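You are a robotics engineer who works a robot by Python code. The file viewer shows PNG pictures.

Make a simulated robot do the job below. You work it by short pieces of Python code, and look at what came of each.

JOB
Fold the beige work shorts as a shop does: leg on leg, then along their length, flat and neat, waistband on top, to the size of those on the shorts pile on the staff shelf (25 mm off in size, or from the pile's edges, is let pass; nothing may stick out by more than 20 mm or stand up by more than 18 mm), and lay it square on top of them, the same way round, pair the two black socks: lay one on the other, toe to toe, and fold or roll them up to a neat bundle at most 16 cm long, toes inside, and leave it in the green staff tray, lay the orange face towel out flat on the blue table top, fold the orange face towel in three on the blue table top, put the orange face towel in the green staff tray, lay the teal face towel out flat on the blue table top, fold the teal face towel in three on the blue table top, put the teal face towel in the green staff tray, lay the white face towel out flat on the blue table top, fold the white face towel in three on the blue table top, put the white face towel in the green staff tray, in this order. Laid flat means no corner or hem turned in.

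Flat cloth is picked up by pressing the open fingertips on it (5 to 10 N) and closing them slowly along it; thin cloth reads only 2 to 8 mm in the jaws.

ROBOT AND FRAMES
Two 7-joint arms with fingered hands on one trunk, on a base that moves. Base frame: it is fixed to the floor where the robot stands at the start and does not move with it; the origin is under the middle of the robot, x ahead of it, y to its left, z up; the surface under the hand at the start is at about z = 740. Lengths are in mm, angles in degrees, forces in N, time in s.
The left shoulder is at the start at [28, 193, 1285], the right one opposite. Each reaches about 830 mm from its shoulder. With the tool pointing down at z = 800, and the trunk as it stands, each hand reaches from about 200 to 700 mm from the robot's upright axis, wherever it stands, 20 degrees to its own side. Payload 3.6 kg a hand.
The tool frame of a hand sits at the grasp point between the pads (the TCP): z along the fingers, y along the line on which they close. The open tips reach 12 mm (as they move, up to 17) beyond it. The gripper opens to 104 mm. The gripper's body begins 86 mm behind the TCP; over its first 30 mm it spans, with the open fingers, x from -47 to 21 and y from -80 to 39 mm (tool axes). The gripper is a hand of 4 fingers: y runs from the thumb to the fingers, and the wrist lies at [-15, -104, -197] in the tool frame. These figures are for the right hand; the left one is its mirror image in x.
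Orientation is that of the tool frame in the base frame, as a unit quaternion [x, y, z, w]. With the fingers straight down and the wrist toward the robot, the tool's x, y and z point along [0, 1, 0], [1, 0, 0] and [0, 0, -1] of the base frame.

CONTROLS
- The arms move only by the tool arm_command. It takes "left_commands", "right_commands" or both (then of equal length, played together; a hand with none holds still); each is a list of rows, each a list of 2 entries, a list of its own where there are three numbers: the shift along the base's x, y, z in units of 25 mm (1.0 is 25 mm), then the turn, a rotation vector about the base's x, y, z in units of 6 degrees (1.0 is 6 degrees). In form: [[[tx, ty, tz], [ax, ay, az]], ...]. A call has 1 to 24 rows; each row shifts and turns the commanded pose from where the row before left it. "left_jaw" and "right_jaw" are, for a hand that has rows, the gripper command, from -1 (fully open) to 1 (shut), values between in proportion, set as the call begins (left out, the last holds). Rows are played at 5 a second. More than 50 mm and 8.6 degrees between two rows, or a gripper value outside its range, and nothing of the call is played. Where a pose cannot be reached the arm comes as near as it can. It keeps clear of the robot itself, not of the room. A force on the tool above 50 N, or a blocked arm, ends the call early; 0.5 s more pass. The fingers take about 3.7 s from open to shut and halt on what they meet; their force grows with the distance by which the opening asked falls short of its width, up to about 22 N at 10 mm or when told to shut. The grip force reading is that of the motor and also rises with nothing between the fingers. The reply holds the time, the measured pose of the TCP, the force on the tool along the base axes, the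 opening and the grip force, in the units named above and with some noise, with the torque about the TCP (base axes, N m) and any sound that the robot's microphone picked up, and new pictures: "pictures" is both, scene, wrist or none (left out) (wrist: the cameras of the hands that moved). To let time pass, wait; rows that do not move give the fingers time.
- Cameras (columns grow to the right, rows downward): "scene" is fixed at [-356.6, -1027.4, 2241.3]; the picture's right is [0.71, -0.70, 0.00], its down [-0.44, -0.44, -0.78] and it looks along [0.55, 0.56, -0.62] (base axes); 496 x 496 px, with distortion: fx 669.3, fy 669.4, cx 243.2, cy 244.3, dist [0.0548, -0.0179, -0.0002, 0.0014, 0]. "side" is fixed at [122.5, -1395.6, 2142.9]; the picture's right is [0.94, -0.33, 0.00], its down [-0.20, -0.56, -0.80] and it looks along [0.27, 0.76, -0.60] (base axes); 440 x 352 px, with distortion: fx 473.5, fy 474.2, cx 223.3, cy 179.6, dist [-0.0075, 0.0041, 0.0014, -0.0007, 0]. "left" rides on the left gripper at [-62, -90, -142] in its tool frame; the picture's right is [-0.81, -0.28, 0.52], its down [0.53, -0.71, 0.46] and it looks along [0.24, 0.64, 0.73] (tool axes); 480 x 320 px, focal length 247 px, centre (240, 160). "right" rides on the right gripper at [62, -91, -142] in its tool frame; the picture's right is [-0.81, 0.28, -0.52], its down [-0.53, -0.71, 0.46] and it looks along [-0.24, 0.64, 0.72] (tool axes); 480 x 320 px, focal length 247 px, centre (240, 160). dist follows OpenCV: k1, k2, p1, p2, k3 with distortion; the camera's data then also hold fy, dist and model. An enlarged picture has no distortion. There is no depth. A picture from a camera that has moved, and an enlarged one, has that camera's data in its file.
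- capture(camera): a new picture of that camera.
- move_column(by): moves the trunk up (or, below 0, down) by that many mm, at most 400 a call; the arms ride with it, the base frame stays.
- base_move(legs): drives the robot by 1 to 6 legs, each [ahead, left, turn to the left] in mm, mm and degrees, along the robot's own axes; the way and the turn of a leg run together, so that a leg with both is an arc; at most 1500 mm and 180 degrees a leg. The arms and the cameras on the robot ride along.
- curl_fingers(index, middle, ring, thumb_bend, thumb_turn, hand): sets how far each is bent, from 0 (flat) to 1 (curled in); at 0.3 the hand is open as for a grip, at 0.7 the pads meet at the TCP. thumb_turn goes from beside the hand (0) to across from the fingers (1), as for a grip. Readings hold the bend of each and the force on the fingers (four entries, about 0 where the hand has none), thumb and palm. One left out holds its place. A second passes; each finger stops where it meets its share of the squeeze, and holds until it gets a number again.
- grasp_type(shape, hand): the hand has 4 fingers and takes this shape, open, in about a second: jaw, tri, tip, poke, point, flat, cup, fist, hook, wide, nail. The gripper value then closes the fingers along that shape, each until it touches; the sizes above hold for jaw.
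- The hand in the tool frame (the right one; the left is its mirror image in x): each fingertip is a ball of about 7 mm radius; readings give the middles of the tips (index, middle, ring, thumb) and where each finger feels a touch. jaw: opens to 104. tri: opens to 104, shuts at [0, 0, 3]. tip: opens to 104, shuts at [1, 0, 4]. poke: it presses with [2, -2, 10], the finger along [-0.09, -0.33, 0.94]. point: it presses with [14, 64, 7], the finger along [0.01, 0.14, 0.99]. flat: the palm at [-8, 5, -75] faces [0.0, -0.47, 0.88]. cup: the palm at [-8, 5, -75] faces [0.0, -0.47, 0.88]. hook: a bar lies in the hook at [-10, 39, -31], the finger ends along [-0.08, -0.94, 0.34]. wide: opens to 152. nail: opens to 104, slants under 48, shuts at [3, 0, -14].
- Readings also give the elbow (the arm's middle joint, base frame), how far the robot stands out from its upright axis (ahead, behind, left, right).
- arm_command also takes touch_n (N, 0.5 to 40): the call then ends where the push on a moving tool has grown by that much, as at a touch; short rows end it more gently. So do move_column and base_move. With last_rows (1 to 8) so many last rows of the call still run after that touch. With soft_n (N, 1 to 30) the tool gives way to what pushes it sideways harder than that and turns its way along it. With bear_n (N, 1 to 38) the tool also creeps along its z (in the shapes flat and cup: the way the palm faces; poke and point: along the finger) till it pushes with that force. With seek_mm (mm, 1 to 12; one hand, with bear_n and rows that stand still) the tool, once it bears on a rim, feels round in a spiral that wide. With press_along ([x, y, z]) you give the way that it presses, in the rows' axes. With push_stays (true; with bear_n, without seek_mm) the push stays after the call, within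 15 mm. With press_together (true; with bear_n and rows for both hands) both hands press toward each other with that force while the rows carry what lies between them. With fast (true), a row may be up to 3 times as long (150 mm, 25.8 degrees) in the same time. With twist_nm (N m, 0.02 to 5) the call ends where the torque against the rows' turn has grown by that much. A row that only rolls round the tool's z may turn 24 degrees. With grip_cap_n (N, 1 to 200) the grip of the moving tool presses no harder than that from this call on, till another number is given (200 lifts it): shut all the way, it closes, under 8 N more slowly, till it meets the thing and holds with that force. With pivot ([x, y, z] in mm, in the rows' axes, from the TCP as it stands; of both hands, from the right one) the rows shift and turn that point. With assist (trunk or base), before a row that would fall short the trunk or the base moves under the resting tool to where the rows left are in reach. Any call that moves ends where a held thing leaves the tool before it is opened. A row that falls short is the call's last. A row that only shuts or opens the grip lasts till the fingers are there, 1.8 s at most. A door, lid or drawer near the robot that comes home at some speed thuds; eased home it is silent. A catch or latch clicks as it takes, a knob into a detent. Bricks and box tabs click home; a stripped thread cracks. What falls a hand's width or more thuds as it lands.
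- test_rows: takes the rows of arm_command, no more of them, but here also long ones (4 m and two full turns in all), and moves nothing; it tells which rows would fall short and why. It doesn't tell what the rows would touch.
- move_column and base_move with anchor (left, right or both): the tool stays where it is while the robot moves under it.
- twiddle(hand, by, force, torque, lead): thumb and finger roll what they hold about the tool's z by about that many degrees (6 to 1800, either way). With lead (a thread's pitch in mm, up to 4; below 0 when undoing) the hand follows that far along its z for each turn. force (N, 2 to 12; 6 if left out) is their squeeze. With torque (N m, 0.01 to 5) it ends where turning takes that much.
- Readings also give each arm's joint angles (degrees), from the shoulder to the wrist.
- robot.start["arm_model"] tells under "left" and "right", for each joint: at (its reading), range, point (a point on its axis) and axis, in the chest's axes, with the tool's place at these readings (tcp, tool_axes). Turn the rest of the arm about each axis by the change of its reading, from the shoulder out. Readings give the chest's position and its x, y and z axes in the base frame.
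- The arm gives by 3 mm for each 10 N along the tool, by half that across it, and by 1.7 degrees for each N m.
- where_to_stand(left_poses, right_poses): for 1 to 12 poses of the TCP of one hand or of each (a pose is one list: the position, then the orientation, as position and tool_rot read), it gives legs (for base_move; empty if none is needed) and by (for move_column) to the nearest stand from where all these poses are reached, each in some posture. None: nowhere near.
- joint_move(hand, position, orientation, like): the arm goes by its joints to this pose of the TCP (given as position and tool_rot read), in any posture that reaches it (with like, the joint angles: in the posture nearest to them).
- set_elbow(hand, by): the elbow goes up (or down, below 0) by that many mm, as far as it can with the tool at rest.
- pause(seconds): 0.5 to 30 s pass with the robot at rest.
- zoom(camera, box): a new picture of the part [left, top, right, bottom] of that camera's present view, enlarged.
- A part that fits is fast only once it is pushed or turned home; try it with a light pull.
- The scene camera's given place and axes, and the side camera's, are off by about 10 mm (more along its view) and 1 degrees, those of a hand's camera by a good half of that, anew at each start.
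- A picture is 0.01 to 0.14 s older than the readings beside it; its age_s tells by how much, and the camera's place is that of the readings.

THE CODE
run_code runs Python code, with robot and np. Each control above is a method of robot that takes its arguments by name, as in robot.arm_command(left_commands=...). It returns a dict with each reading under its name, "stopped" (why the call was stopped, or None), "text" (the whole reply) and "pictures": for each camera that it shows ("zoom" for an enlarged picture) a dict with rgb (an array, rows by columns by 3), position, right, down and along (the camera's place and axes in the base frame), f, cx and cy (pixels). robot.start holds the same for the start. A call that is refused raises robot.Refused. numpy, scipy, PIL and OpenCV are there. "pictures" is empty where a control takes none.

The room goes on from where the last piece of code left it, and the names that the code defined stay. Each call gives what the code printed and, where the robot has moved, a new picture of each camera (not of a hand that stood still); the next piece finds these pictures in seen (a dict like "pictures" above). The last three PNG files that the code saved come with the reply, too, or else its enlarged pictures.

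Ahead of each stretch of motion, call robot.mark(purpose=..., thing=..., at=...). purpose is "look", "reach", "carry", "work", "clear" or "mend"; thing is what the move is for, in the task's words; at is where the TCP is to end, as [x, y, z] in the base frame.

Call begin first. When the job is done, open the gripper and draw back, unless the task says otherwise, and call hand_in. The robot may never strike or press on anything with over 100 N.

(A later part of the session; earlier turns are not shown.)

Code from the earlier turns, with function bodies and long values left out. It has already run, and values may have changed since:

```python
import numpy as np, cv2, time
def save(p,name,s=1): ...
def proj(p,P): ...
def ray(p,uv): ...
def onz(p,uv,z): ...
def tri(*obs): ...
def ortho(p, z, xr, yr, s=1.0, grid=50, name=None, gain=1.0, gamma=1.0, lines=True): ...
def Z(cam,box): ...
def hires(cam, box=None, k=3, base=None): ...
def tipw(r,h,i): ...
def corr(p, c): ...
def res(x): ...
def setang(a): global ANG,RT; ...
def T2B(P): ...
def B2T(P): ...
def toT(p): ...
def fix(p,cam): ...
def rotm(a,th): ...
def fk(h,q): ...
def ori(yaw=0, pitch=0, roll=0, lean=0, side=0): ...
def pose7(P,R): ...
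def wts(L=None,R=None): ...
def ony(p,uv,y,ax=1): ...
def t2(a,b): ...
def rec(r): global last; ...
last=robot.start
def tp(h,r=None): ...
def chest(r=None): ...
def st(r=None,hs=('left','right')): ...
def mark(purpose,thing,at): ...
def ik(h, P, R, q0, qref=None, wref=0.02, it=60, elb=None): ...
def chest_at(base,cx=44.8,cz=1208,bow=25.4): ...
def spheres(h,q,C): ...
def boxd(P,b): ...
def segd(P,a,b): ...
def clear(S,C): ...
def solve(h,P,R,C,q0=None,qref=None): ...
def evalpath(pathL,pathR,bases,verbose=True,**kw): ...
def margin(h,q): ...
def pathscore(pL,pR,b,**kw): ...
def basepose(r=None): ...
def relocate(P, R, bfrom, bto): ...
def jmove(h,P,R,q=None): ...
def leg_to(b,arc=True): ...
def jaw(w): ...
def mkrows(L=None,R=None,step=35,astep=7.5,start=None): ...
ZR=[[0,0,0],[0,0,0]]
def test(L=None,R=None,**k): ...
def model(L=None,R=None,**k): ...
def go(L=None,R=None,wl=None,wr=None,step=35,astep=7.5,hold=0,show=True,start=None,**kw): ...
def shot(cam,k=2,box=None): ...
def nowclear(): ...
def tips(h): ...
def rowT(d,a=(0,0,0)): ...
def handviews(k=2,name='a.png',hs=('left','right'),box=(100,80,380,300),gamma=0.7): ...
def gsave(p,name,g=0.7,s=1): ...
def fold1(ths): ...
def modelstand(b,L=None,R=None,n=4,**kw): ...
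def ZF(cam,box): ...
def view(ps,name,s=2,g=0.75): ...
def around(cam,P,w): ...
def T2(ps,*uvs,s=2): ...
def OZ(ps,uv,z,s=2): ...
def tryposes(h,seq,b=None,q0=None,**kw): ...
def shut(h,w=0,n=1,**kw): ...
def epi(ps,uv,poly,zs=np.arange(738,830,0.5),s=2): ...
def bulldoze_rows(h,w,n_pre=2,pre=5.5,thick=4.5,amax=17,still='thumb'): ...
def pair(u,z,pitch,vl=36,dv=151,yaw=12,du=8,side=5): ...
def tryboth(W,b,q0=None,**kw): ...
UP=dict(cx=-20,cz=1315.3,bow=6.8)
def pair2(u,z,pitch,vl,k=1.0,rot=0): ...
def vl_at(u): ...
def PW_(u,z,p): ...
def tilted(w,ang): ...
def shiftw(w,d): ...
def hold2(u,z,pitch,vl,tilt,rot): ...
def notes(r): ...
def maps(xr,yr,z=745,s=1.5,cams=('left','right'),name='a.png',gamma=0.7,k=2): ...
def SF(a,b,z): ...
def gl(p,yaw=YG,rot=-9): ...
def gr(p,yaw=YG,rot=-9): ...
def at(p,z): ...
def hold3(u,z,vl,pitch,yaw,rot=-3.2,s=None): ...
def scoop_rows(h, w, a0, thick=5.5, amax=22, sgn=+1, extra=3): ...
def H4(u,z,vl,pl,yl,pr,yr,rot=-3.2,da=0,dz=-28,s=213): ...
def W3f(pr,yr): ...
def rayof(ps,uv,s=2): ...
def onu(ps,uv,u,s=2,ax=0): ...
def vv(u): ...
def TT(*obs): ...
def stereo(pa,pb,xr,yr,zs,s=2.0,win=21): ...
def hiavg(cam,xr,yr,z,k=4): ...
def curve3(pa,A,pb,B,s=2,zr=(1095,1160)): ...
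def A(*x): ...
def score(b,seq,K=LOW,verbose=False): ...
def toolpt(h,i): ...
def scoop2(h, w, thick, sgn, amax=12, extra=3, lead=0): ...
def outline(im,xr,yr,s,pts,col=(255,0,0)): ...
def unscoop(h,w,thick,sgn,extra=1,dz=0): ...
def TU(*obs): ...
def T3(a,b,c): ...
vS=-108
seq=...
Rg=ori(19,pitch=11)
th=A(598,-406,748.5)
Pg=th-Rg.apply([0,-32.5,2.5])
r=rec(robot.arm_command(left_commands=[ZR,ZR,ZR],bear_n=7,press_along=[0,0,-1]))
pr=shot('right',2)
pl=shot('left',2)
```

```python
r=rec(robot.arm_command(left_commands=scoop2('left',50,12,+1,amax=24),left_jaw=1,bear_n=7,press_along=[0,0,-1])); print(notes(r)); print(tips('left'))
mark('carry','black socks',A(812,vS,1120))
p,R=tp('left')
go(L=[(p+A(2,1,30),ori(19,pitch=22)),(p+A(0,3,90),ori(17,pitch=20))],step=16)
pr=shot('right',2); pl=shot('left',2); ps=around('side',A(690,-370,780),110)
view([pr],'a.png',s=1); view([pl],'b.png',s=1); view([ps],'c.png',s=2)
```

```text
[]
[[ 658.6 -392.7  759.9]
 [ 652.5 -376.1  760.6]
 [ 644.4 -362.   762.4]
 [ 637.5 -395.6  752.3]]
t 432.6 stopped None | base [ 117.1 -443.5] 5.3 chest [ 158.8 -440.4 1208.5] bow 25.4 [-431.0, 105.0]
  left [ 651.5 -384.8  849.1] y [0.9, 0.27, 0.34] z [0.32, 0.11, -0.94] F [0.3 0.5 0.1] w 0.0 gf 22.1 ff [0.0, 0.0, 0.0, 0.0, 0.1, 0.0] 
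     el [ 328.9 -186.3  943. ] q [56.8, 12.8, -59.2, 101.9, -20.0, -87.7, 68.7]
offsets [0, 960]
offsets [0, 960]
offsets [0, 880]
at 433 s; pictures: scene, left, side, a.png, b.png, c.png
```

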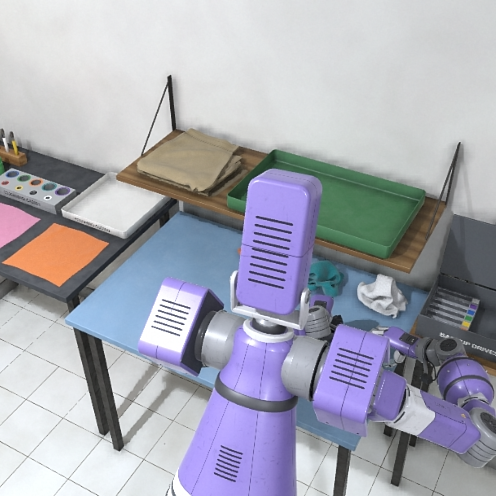

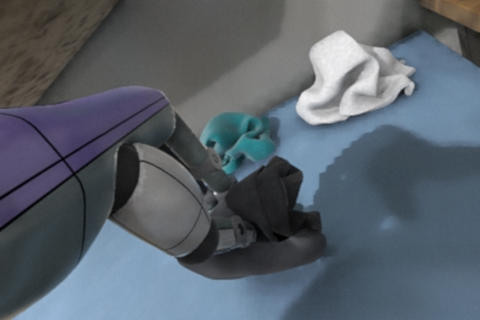

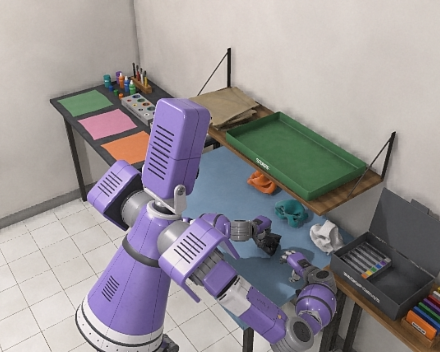

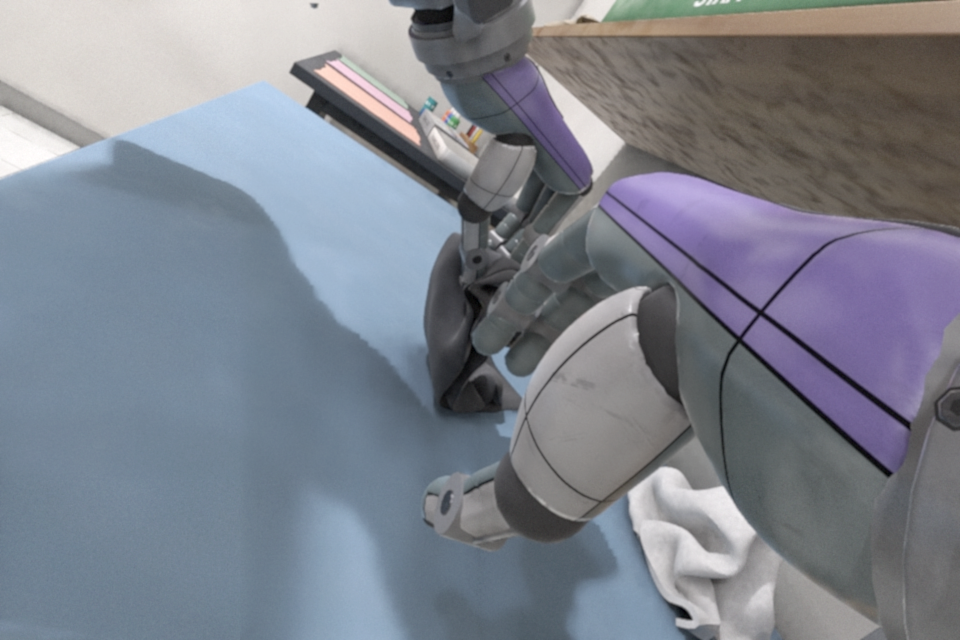

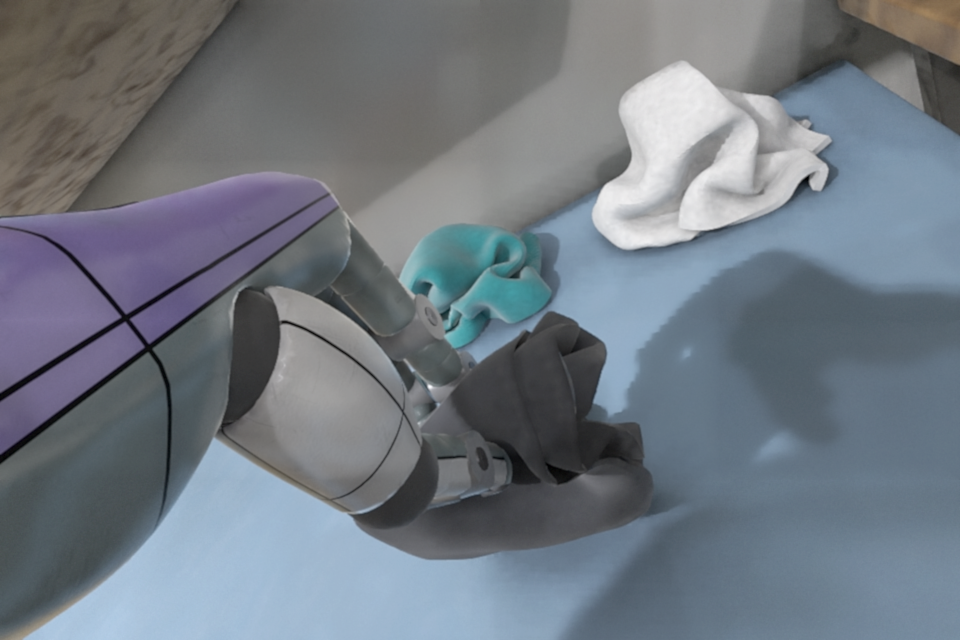

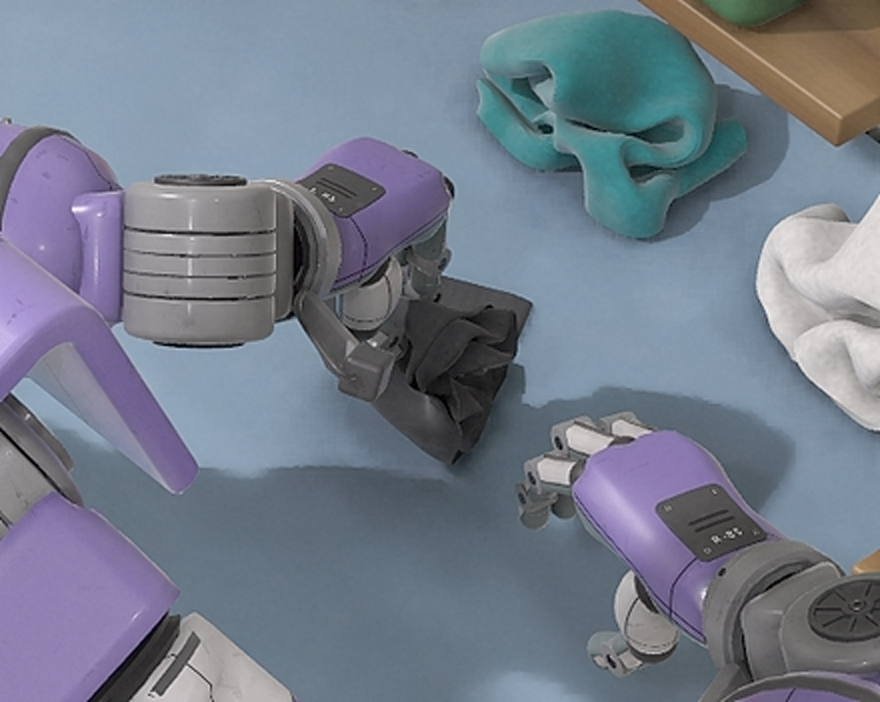

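```python
WL=[(A(645,-375,920),ori(12,pitch=22)),(A(635,-350,1010),ori(6,pitch=27))]
WR=[(A(560,-580,865),ori(62,pitch=28)),(A(490,-600,880),ori(40,pitch=25))]
model(L=WL+[(A(640,-290,1215),ori(5,pitch=40))],R=WR+[WR[-1]])
go(L=WL,R=WR,step=22)
pr=shot('right',2); pl=shot('left',2); ps=around('side',A(635,-350,930),130)
view([pr],'a.png',s=1); view([pl],'b.png',s=1); view([ps],'c.png',s=2)
```

```text
model left env (36, 'shelf', 9, 5) body 73 err 0 jm 10 q [86.0, 25.0, -33.0, 133.0, 11.0, -105.0, 42.0]
model right env (128, 'table', 9, 0) body 143 err 1 jm 6 q [46.0, 89.0, -69.0, 138.0, 142.0, 23.0, -81.0]
t 435.2 stopped None | base [ 117.1 -443.5] 5.3 chest [ 158.8 -440.4 1208.2] bow 25.4 [-431.0, 105.0]
  left [ 634.6 -349.8 1010.8] y [0.88, 0.1, 0.46] z [0.46, 0.04, -0.89] F [0.6 0.9 0.6] w 0.0 gf 21.6 ff [0.0, 0.0, 0.1, 0.1, 0.0, 0.0] 
     el [ 354.  -128.1  985. ] q [65.4, 22.7, -50.2, 127.9, -5.5, -96.0, 53.7]
  right [ 489.5 -599.7  879.5] y [0.7, 0.58, 0.42] z [0.32, 0.27, -0.91] F [0.5 0.3 0.7] w 51.7 gf 0.1 ff [0.0, 0.0, 0.1, 0.1, 0.0, 0.0] 
     el [ 246.5 -938.1 1173. ] q [69.6, 88.7, -93.7, 138.6, 142.1, 23.5, -80.4]
offsets [0, 960]
offsets [0, 960]
offsets [0, 880]
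at 437 s; pictures: scene, right, left, side, a.png, b.png, c.png
```

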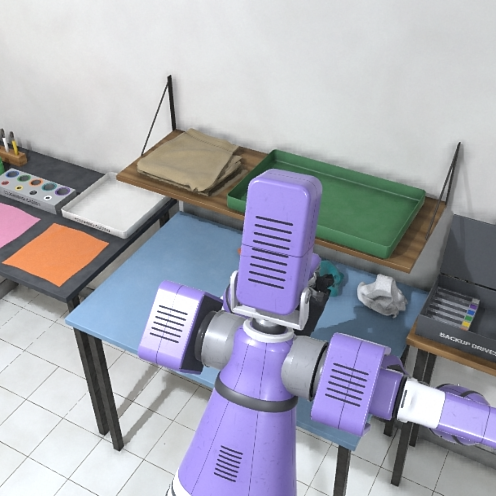

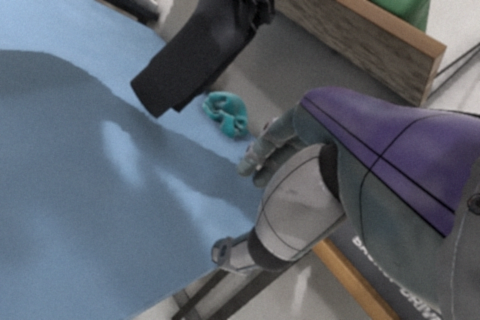

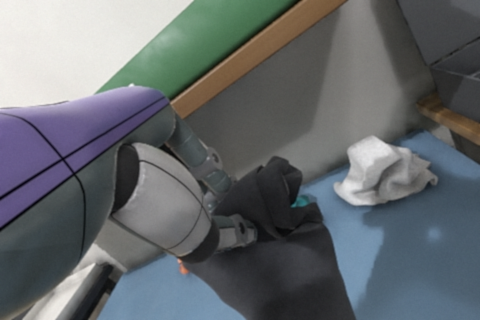

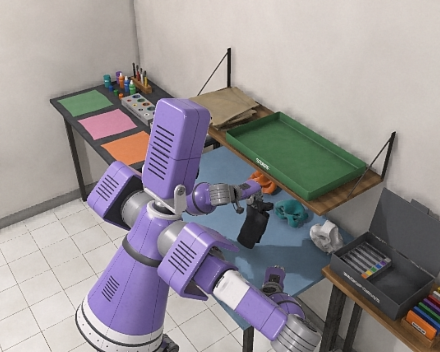

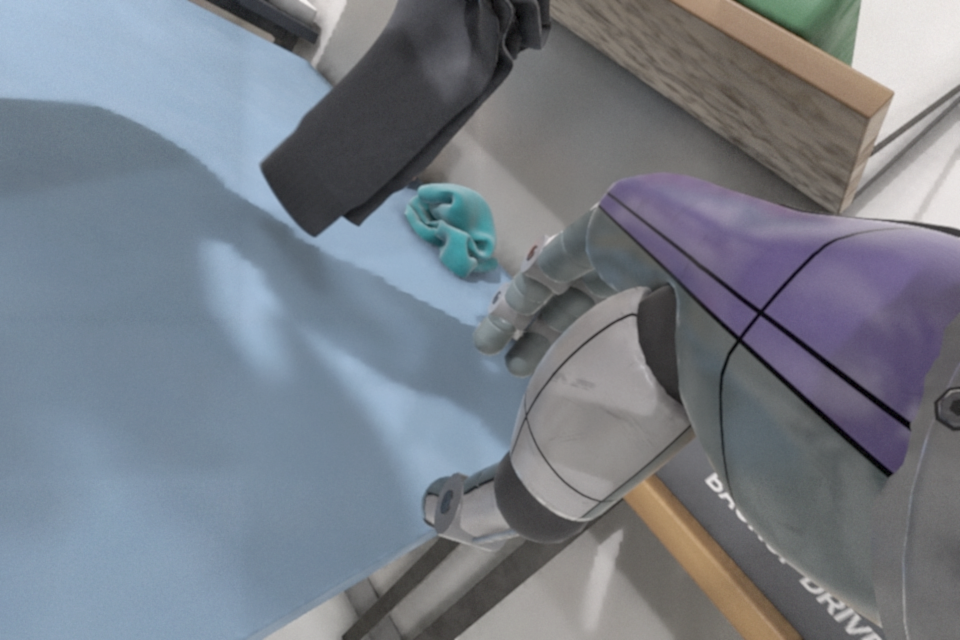

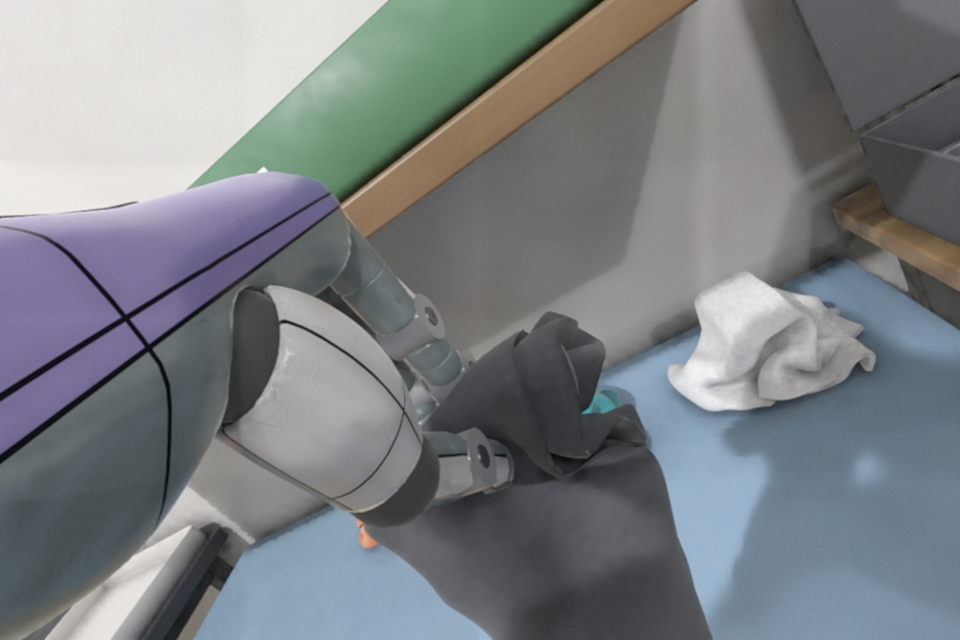

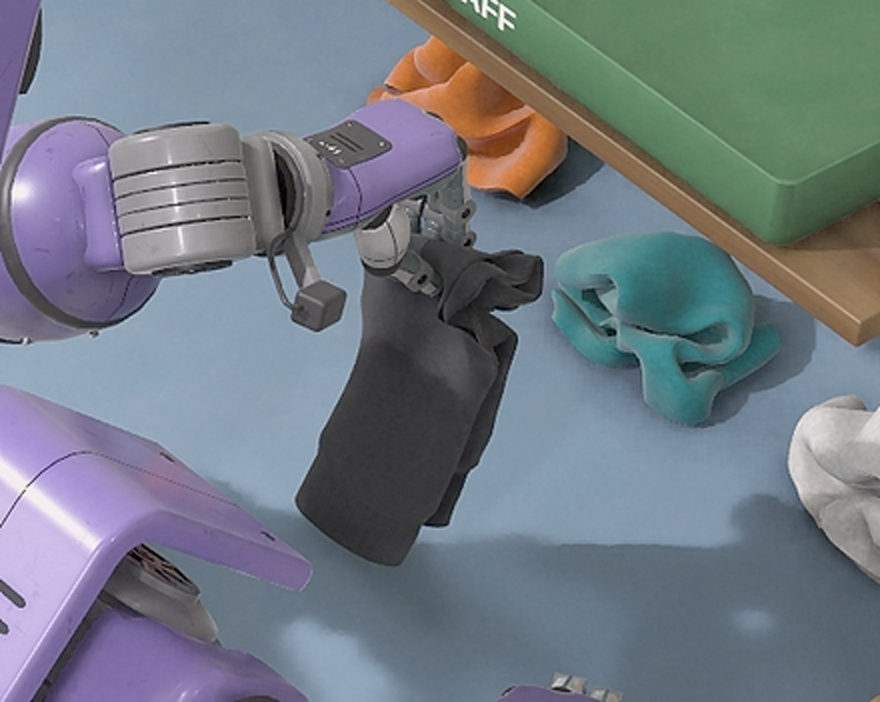

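```python
pr=shot('right',2); ps2=around('side',A(635,-350,930),130)
view([pr],'a.png',s=1); view([ps2],'c.png',s=2)
print('lower cuff L',T3((297,512),None,(261,163)))
print('lower cuff R',T3((400,565),None,(313,236)))
print('upper cuff R',T3((445,525),None,(359,226)))
print('roll R front',T3((540,275),(603,350),(545,45)))
print('crease R',T3((515,338),(645,440),(512,66)))
print(tp('left')[0])
```

```text
offsets [0, 960]
offsets [0, 880]
lower cuff L (array([ 572.8, -299.7,  803. ]), array([0.1, 0.1]))
lower cuff R (array([ 612.3, -347.9,  773.8]), array([1.1, 1.1]))
upper cuff R (array([ 639.4, -358.1,  798.8]), array([0.3, 0.3]))
roll R front (array([ 666.6, -393.8,  998.4]), array([4.1, 4.2, 0.7]))
crease R (array([ 643.5, -397. ,  971.5]), array([3.2, 4. , 1.9]))
[ 634.6 -349.8 1010.8]
at 437 s; pictures: a.png, c.png
```

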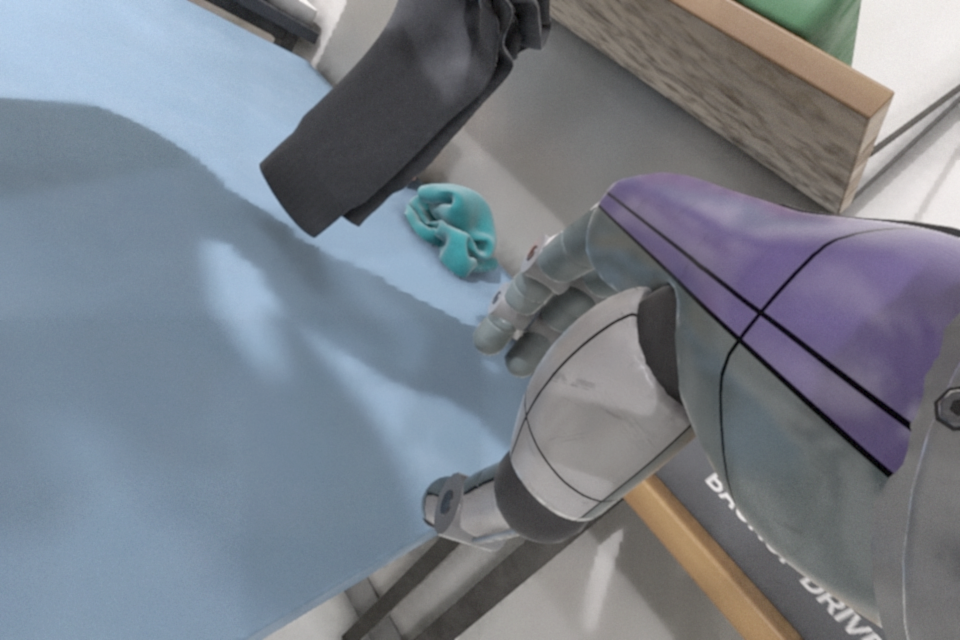

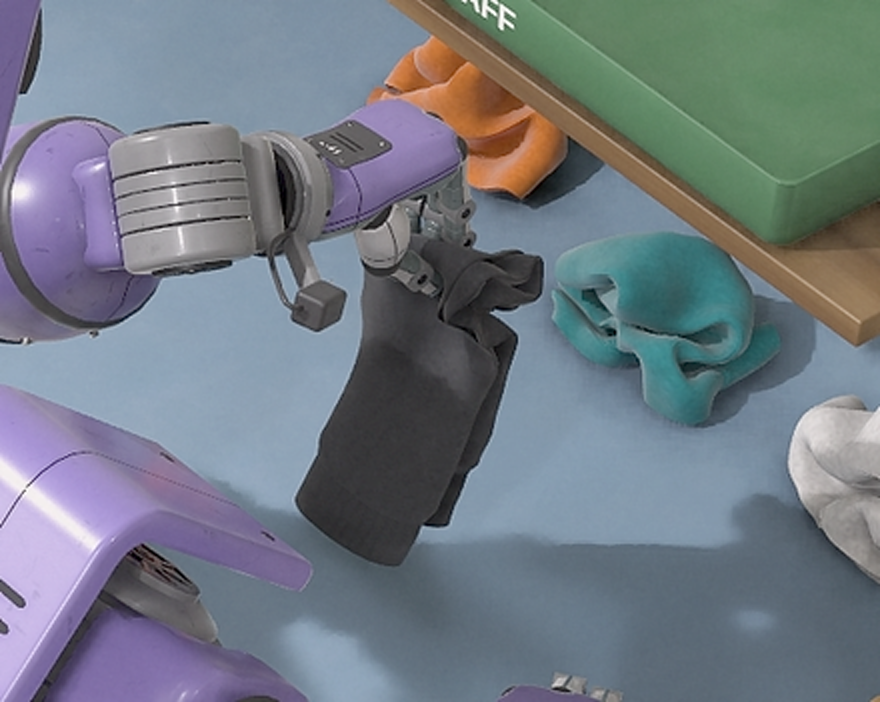

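```python
print([j['range'] for j in robot.start['arm_model']['left']['joints']] if 'joints' in robot.start['arm_model']['left'] else robot.start['arm_model']['left'].keys())
uS=800
seq=[(A(790,-170,1385),ori(-60,pitch=30,lean=15)),(A(uS,-215,1385),ori(-100,pitch=25,lean=15)),(A(uS,-215,1320),ori(-100,pitch=22,lean=10)),(A(uS,-170,1290),ori(-100,pitch=20,lean=5)),(A(uS,-70,1185),ori(-95,pitch=10)),(A(uS,-105,1160),ori(-90,pitch=-20)),(A(uS,-145,1118),ori(-90,pitch=-52)),(A(uS,-175,1165),ori(-90,pitch=-25))]
for b in ([235,-300,0],[235,-220,0]):
    print(b); tryposes('left',seq,b,np.array([70,30,-40,90,10,-70,0.]),**UP)
```

```text
dict_keys(['at', 'range', 'point', 'axis', 'slides', 'tcp', 'tool_axes'])
[235, -300, 0]
   left [790.0, -170.0, 1385.0] e 0 [77, 27, -12, 83, 80, -80, -34] (('tray', 2, 176), 166) el [ 510.1   26.4 1245.6]
   left [800.0, -215.0, 1385.0] e 11 [109, 4, 14, 18, 51, -112, -86] (('wall', 5, 198), 97) el [ 532.7  -76.9 1405.4]
   left [800.0, -215.0, 1320.0] e 3 [105, 4, 13, 15, 48, -110, -88] (('wall', 5, 179), 102) el [ 538.7  -79.4 1384.2]
   left [800.0, -170.0, 1290.0] e 14 [99, 8, 11, 22, 49, -114, -86] (('wall', 5, 180), 115) el [ 542.2  -60.9 1353.2]
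   left [800.0, -70.0, 1185.0] e 12 [98, 16, 4, 7, 42, -110, -99] (('tray', 7, 111), 130) el [ 533.   -17.8 1349.1]
   left [800.0, -105.0, 1160.0] e 1000 [169, -7, -7, 3, 36, 114, -33] (('tray', 0, 486), -7) el [ 301.9 -148.7 1616.3]
   left [800.0, -145.0, 1118.0] e 1408 [26, 146, 60, 3, 121, 40, 171] (('tray', 0, 531), 113) el [ 157.    46.1 1574.8]
   left [800.0, -175.0, 1165.0] e 343 [-65, 146, 18, 3, 36, 114, 108] (('shelf', 4, 257), 150) el [ 494.1   59.5 1369.1]

[235, -220, 0]
   left [790.0, -170.0, 1385.0] e 0 [79, 21, -20, 87, 74, -74, -26] (('shelf', 2, 177), 157) el [ 523.5   75.  1246.5]
   left [800.0, -215.0, 1385.0] e 8 [109, -3, 14, 18, 49, -105, -82] (('wall', 5, 194), 82) el [ 533.7  -38.6 1406.6]
   left [800.0, -215.0, 1320.0] e 2 [103, -4, 11, 18, 49, -105, -83] (('wall', 5, 177), 89) el [ 541.2  -42.3 1377.2]
   left [800.0, -170.0, 1290.0] e 5 [103, 0, 13, 12, 46, -107, -86] (('wall', 5, 170), 97) el [ 541.5  -18.5 1377.2]
   left [800.0, -70.0, 1185.0] e 1 [90, 9, 2, 23, 48, -111, -87] (('tray', 7, 112), 126) el [ 544.5   20.4 1307.3]
   left [800.0, -105.0, 1160.0] e 0 [86, 2, -21, 39, 41, -111, -71] (('tray', 7, 99), 118) el [ 546.7  -27.  1281.8]
   left [800.0, -145.0, 1118.0] e 11 [89, -17, -19, 18, 3, -104, -71] (('tray', 7, 37), 80) el [ 531.2 -128.5 1299.8]
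   left [800.0, -175.0, 1165.0] e 1 [93, -11, -13, 23, 25, -105, -70] (('tray', 7, 103), 86) el [ 541.3  -92.3 1321. ]
at 437 s; pictures: none, as the robot has not moved
```

```python
r=rec(robot.move_column(by=104)); print(notes(r)); st()
WL=[(A(630,-300,1250),ori(0,pitch=36)),(A(640,-235,1392),ori(-8,pitch=42))]
model(L=WL)
print(robot.start['arm_model']['left']['range'])
print(test(L=WL))
```

```text
[]
t 438.4 stopped None | base [ 117.1 -443.5] 5.3 chest [  97.7 -446.  1314.9] bow 7.0 [-535.0, 1.0]
  left [ 634.9 -350.  1111.9] y [0.89, 0.09, 0.45] z [0.45, 0.04, -0.89] F [0.3 0.  0.8] w 0.0 gf 22.1 ff [0.0, 0.0, 0.0, 0.0, 0.0, 0.0] 
     el [ 275.3 -218.  1054.9] q [37.1, 6.1, -31.2, 114.7, -12.8, -82.8, 31.6]
  right [ 489.7 -599.8  981.8] y [0.7, 0.58, 0.43] z [0.32, 0.28, -0.9] F [0.4 0.5 1.1] w 51.7 gf 0.1 ff [0.0, 0.0, 0.0, 0.0, 0.0, 0.1] 
     el [ 216.7 -933.1 1256. ] q [47.7, 80.9, -82.1, 128.5, 157.2, 18.3, -91.4]
model left env (58, 'tray', 9, 0) body 121 err 0 jm 20 q [68.0, 17.0, -6.0, 114.0, 26.0, -91.0, 11.0]
[[-66.0, 170.0], [-23.0, 147.0], [-147.0, 147.0], [2.0, 144.0], [-164.0, 164.0], [-115.0, 115.0], [-172.0, 172.0]]
test 9 every row is in reach
left fingertips at the last pose, as now bent (base frame): [[689.0, -43.0, 1394.0], [684.0, -25.0, 1392.0], [677.0, -10.0, 1394.0], [671.0, -43.0, 1381.0]]
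{'stopped': None, 'text': 'every row is in reach\nleft fingertips at the last pose, as now bent (base frame): [[689.0, -43.0, 1394.0], [684.0, -25.0, 1392.0], [677.0, -10.0, 1394.0], [671.0, -43.0, 1381.0]]', 'every row is in reach': '', 'left fingertips at the last pose, as now bent (base frame)': [[689.0, -43.0, 1394.0], [684.0, -25.0, 1392.0], [677.0, -10.0, 1394.0], [671.0, -43.0, 1381.0]], 'pictures': {}}
at 439 s; pictures: scene, right, left, side
```

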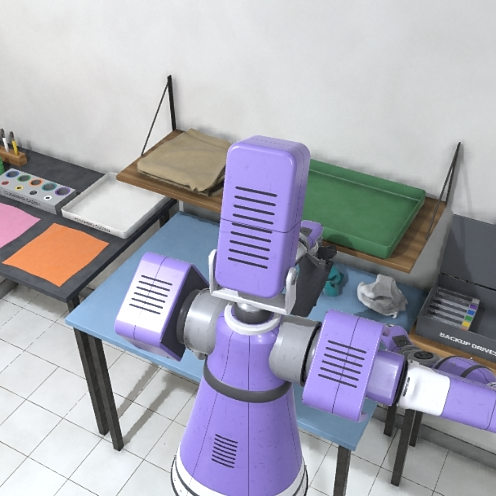

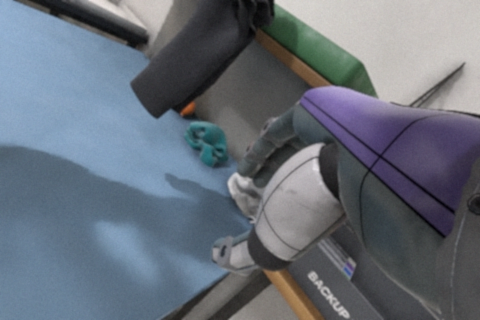

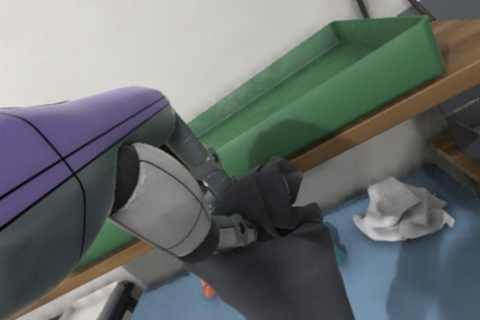

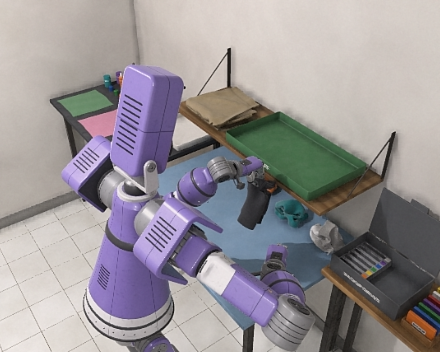

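```python
b=[250,-300,0]; C=chest_at(b,**UP)
for h in ('right',):
    S=spheres(h,np.array(last[h+'_joint angles']),C); print(h,clear(S,C))
go(L=WL,step=30,show=False)
S=spheres('left',np.array(last['left_joint angles']),C); print(clear(S,C), np.round(S[0][-1]))
print(leg_to(b))
```

```text
right (('shelf', 9, 64), 153)
(('tray', 2, 145), 169) [ 616. -163. 1441.]
[139.40053353135204, 137.28231293634596, -5.300000000000001]
at 443 s; pictures: scene, left, side
```

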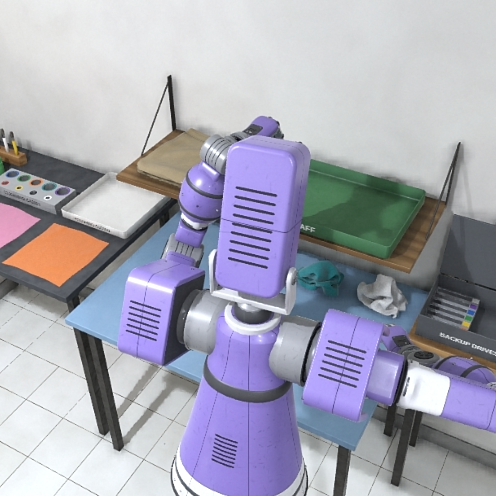

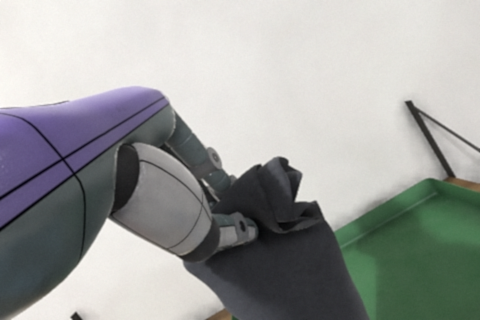

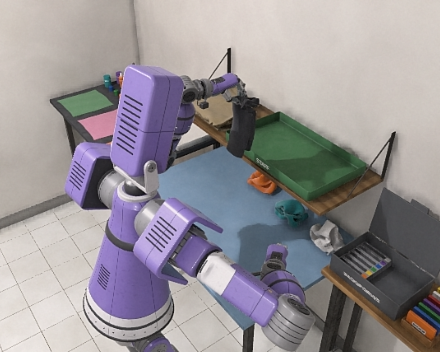

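```python
r=rec(robot.base_move(legs=[leg_to(b)])); print(notes(r)); st()
ps=around('side',A(790,-130,1230),150); pc=around('scene',A(790,-130,1230),200); pl=shot('left',2); pr=shot('right',2)
view([ps],'a.png',s=2); view([pc],'b.png',s=2); view([pr],'c.png',s=1)
```

```text
[]
t 446.4 stopped None | base [ 243.8 -301.9] 0.0 chest [ 231.5 -303.2 1314.5] bow 7.2 [-535.0, 1.0]
  left [ 790.8 -143.7 1393.6] y [0.72, -0.17, 0.67] z [0.65, -0.15, -0.74] F [1.6 0.9 0.5] w 0.0 gf 21.7 ff [0.0, 0.0, 0.1, 0.0, 0.0, 0.0] 
     el [ 521.3    1.7 1201. ] q [69.2, 22.3, -10.9, 114.4, 29.7, -88.4, 16.1]
  right [ 607.2 -493.1  983.6] y [0.75, 0.51, 0.42] z [0.35, 0.24, -0.91] F [0.6 0.3 0.6] w 51.7 gf 0.1 ff [0.0, 0.0, 0.1, 0.0, 0.1, 0.0] 
     el [ 303.2 -800.6 1257. ] q [48.2, 81.1, -82.2, 128.9, 158.1, 18.3, -92.0]
offsets [0, 880]
offsets [0, 992]
offsets [0, 960]
at 449 s; pictures: scene, right, left, side, a.png, b.png, c.png
```

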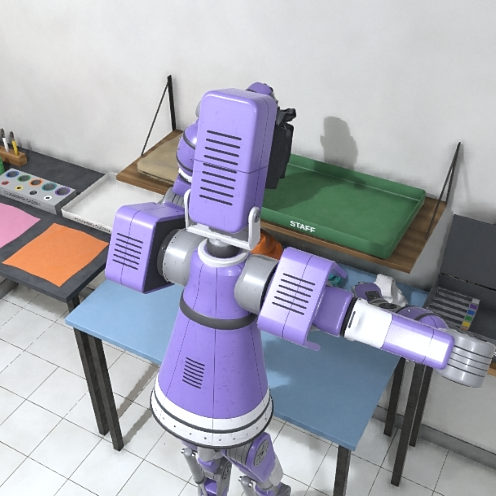

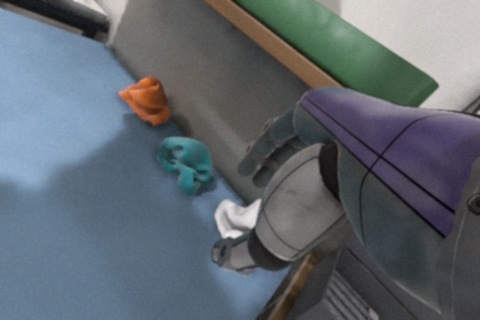

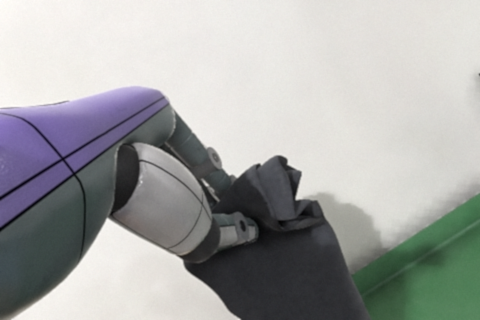

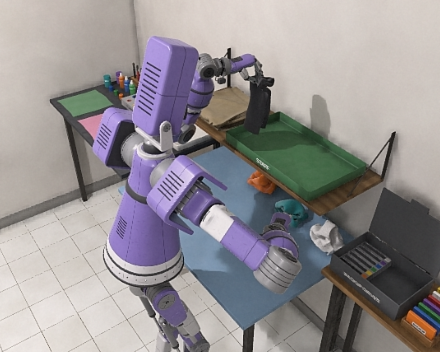

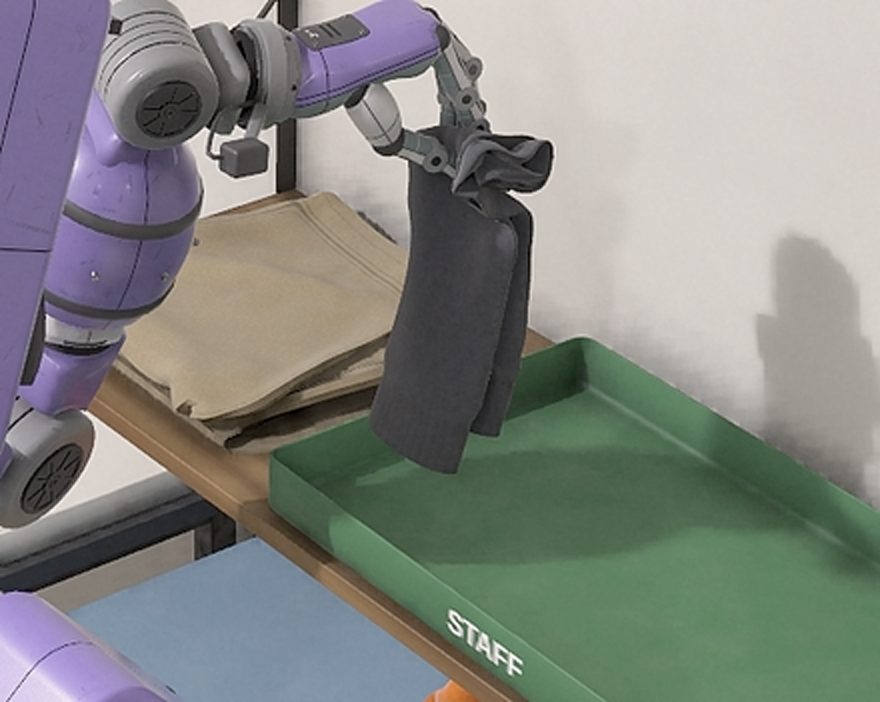

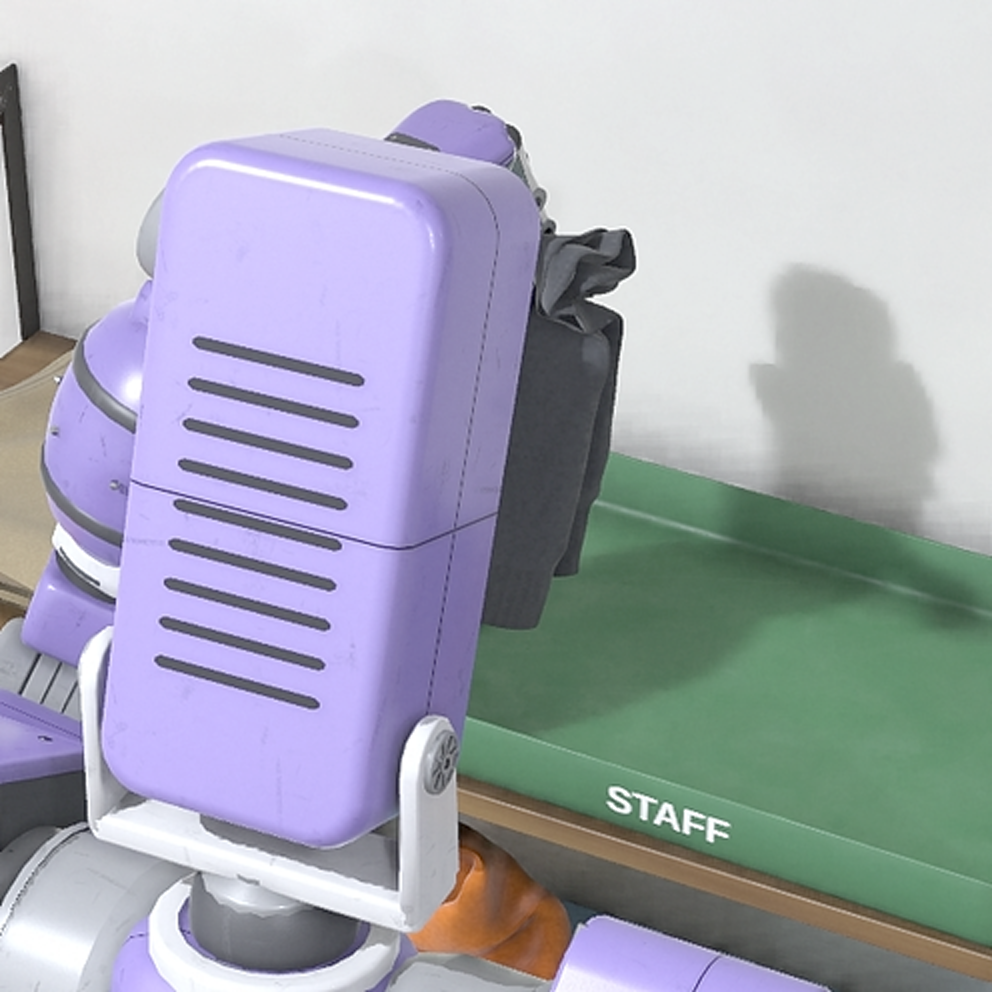

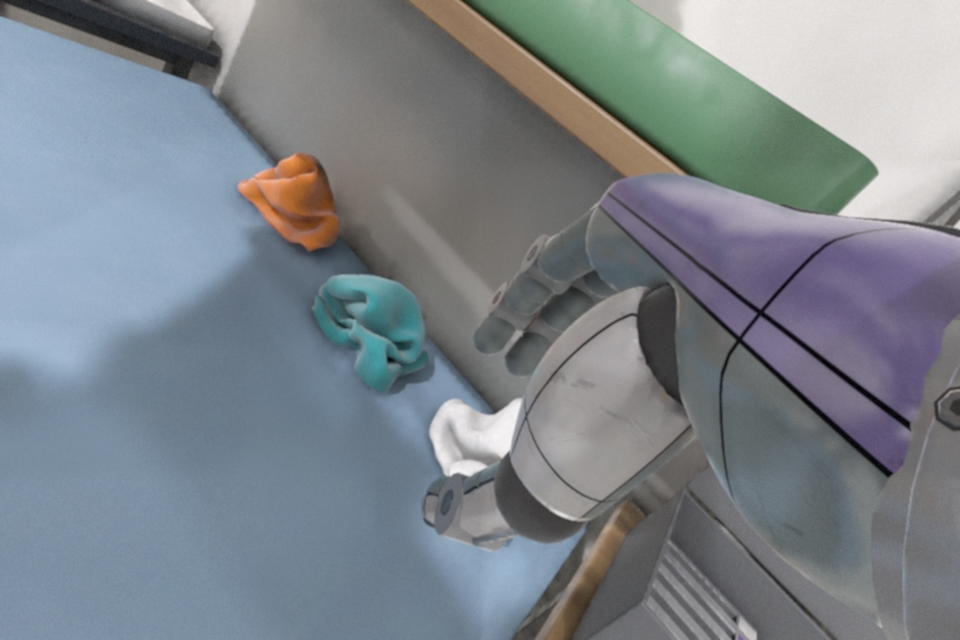

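```python
print('cuff R',TT((ps,(457,473)),(pc,(537,627))))
print('upper cuff R',TT((ps,(498,436)),(pc,(577,574))))
print('stub',TT((ps,(550,150)),(pc,(630,235))))
print('thumb joint',np.round(tips('left')[3]), np.round(proj(ps,tips('left')[3])*2))
for z in (1170,1180,1190): print('cuff L',np.round(onz(ps,(371/2,428/2),z)))
print('tray FL rim',np.round(onz(ps,(270/2,452/2),1132)),'BL rim',np.round(onz(ps,(583/2,338/2),1132)),'BL floor',np.round(onz(ps,(584/2,385/2),1090)))
print(np.round(onz(ps,(457/2,473/2),1165)))
```

```text
cuff R (array([ 784.9, -156.3, 1153.6]), array([0.2, 0.2]))
upper cuff R (array([ 808. , -170.3, 1181.2]), array([0.3, 0.3]))
stub (array([ 817.8, -193. , 1397.8]), array([0.9, 0.9]))
thumb joint [ 780. -145. 1380.] [453. 164.]
cuff L [ 758.  -96. 1170.]
cuff L [ 747. -109. 1180.]
cuff L [ 737. -122. 1190.]
tray FL rim [ 721.  -29. 1132.] BL rim [1009.  -39. 1132.] BL floor [1014.  -39. 1090.]
[ 773. -171. 1165.]
at 449 s; pictures: none, as the robot has not moved
```

```python
WL=[(A(870,-135,1375),ori(-18,pitch=37)),(A(918,-130,1332),ori(-22,pitch=32))]
W1=[(A(880,-128,1308),ori(-20,pitch=29)),(A(820,-124,1262),ori(-16,pitch=24))]
W2=[(A(750,-116,1196),ori(-8,pitch=14))]
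model(L=WL+W1+W2)
go(L=WL,step=18,hold=1,show=False)
go(L=W1,step=14)
ps=around('side',A(850,-120,1160),110); pc=around('scene',A(850,-120,1160),150); pl=shot('left',2)
view([ps],'a.png',s=2); view([pc],'b.png',s=2); view([pl],'c.png',s=1)
```

```text
model left env (72, 'tray', 9, 10) body 157 err 0 jm 15 q [51.0, 28.0, -14.0, 118.0, 31.0, -100.0, 21.0]
t 453.4 stopped None | base [ 243.9 -301.7] 0.0 chest [ 231.  -303.5 1314.5] bow 7.1 [-535.0, 1.0]
  left [ 819.6 -123.  1261.6] y [0.87, -0.25, 0.41] z [0.4, -0.11, -0.91] F [1.  0.4 0.1] w 0.0 gf 22.6 ff [0.0, 0.1, 0.0, 0.0, 0.0, 0.0] 
     el [ 497.8   17.2 1167. ] q [60.9, 25.5, -13.1, 104.1, 36.3, -86.7, 9.4]
offsets [0, 880]
offsets [0, 992]
offsets [0, 960]
at 454 s; pictures: scene, left, side, a.png, b.png, c.png
```

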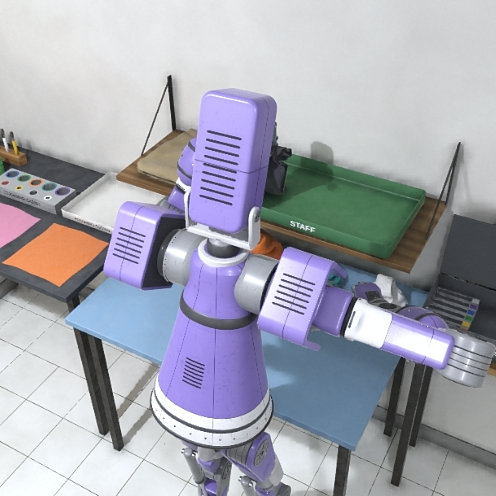

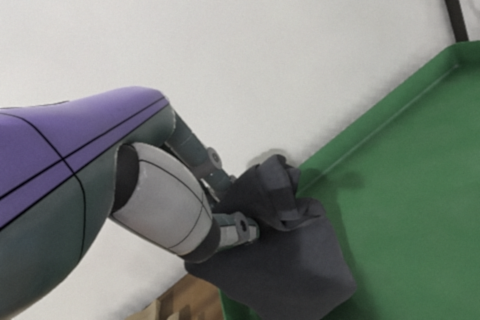

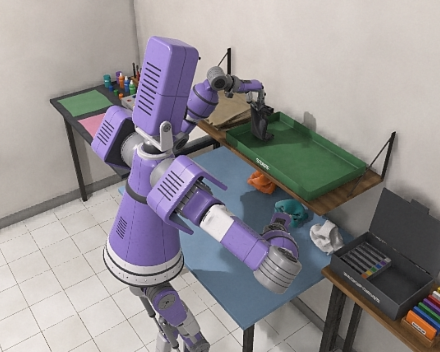

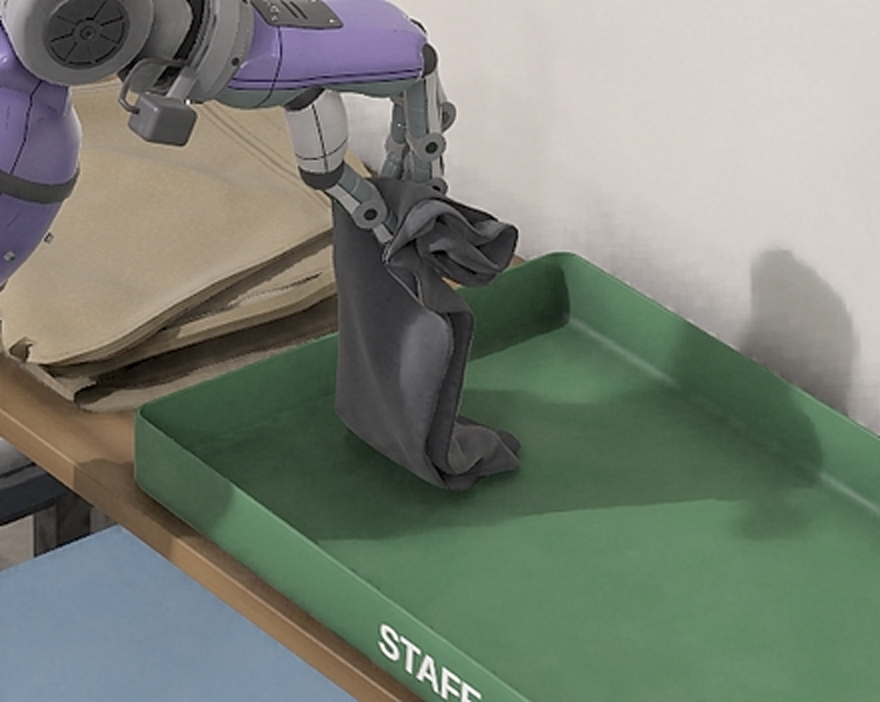

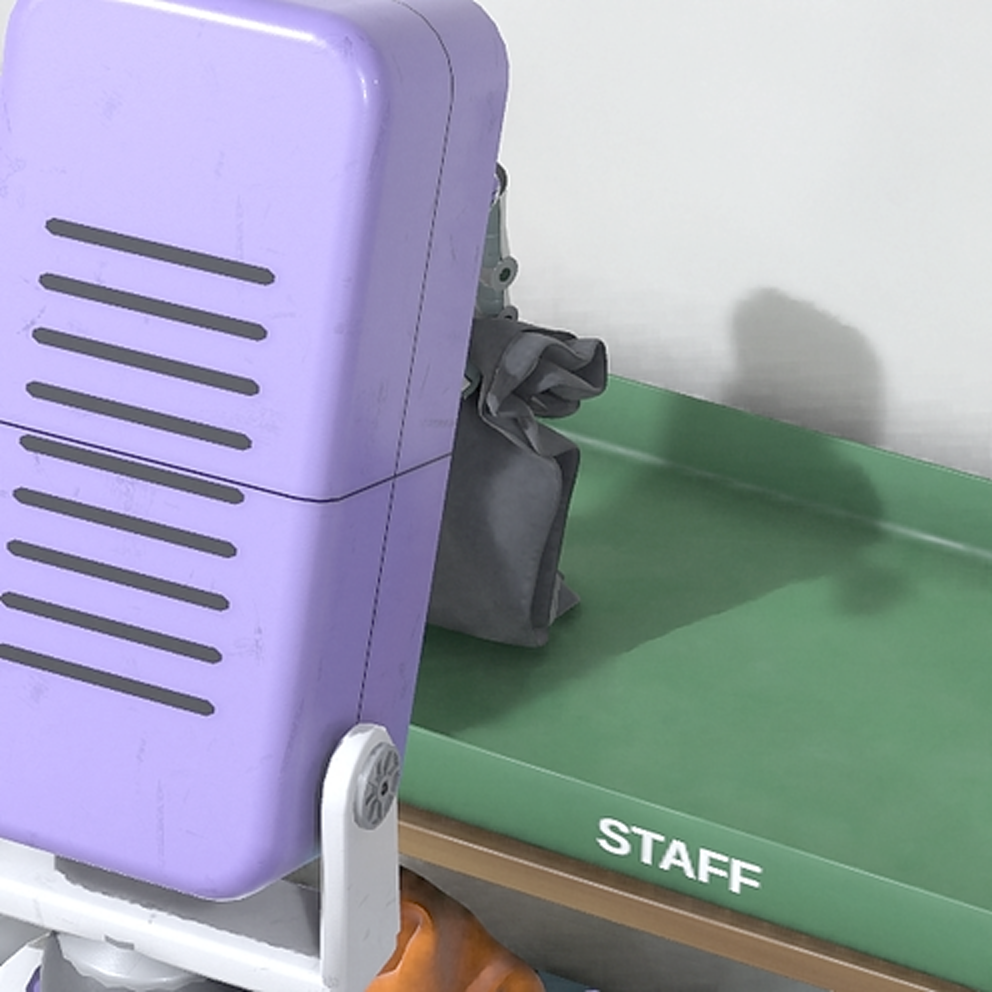

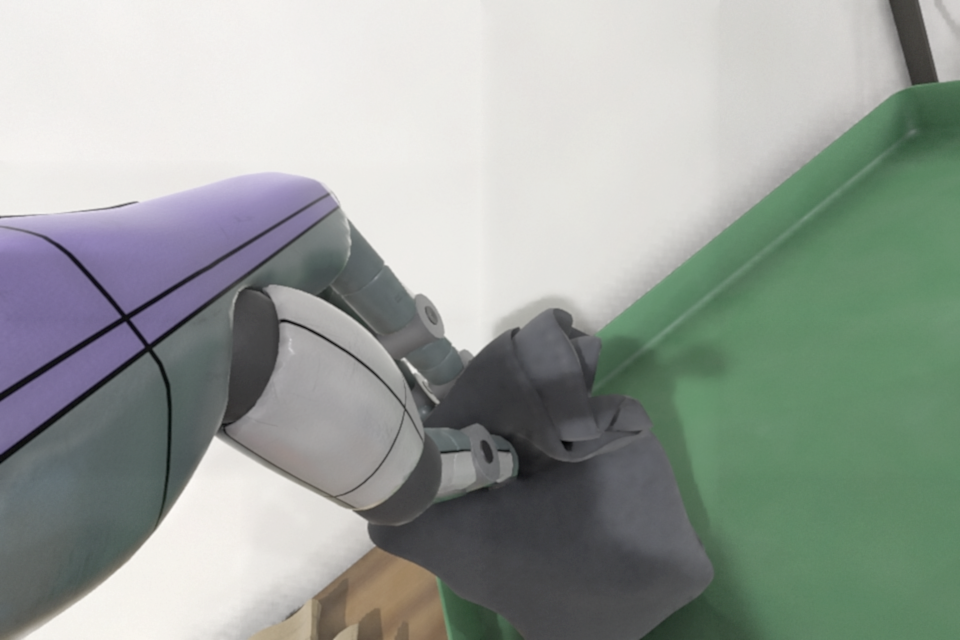

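```python
print('cuff end R',TT((ps,(520,468)),(pc,(580,602))))
print('knee R',TT((ps,(447,488)),(pc,(540,646))))
print('knee L',np.round(onz(ps,(338/2,412/2),1105)),np.round(onz(ps,(338/2,412/2),1120)))
print('heel',TT((ps,(449,322)),(pc,(558,465))))
print('stub',TT((ps,(517,232)),(pc,(606,350))))
ortho(ps,1092,(700,950),(-250,-20),s=3,name='a.png',gamma=0.7);
```

```text
cuff end R (array([ 885.6, -145.2, 1091.9]), array([0.5, 0.5]))
knee R (array([ 826.9, -153.6, 1106. ]), array([0.5, 0.5]))
knee L [ 831.  -60. 1105.] [ 815.  -79. 1120.]
heel (array([ 806.1, -170.8, 1218.7]), array([0.6, 0.6]))
stub (array([ 844.2, -174.2, 1256.8]), array([1.2, 1.2]))
at 454 s; pictures: a.png
```

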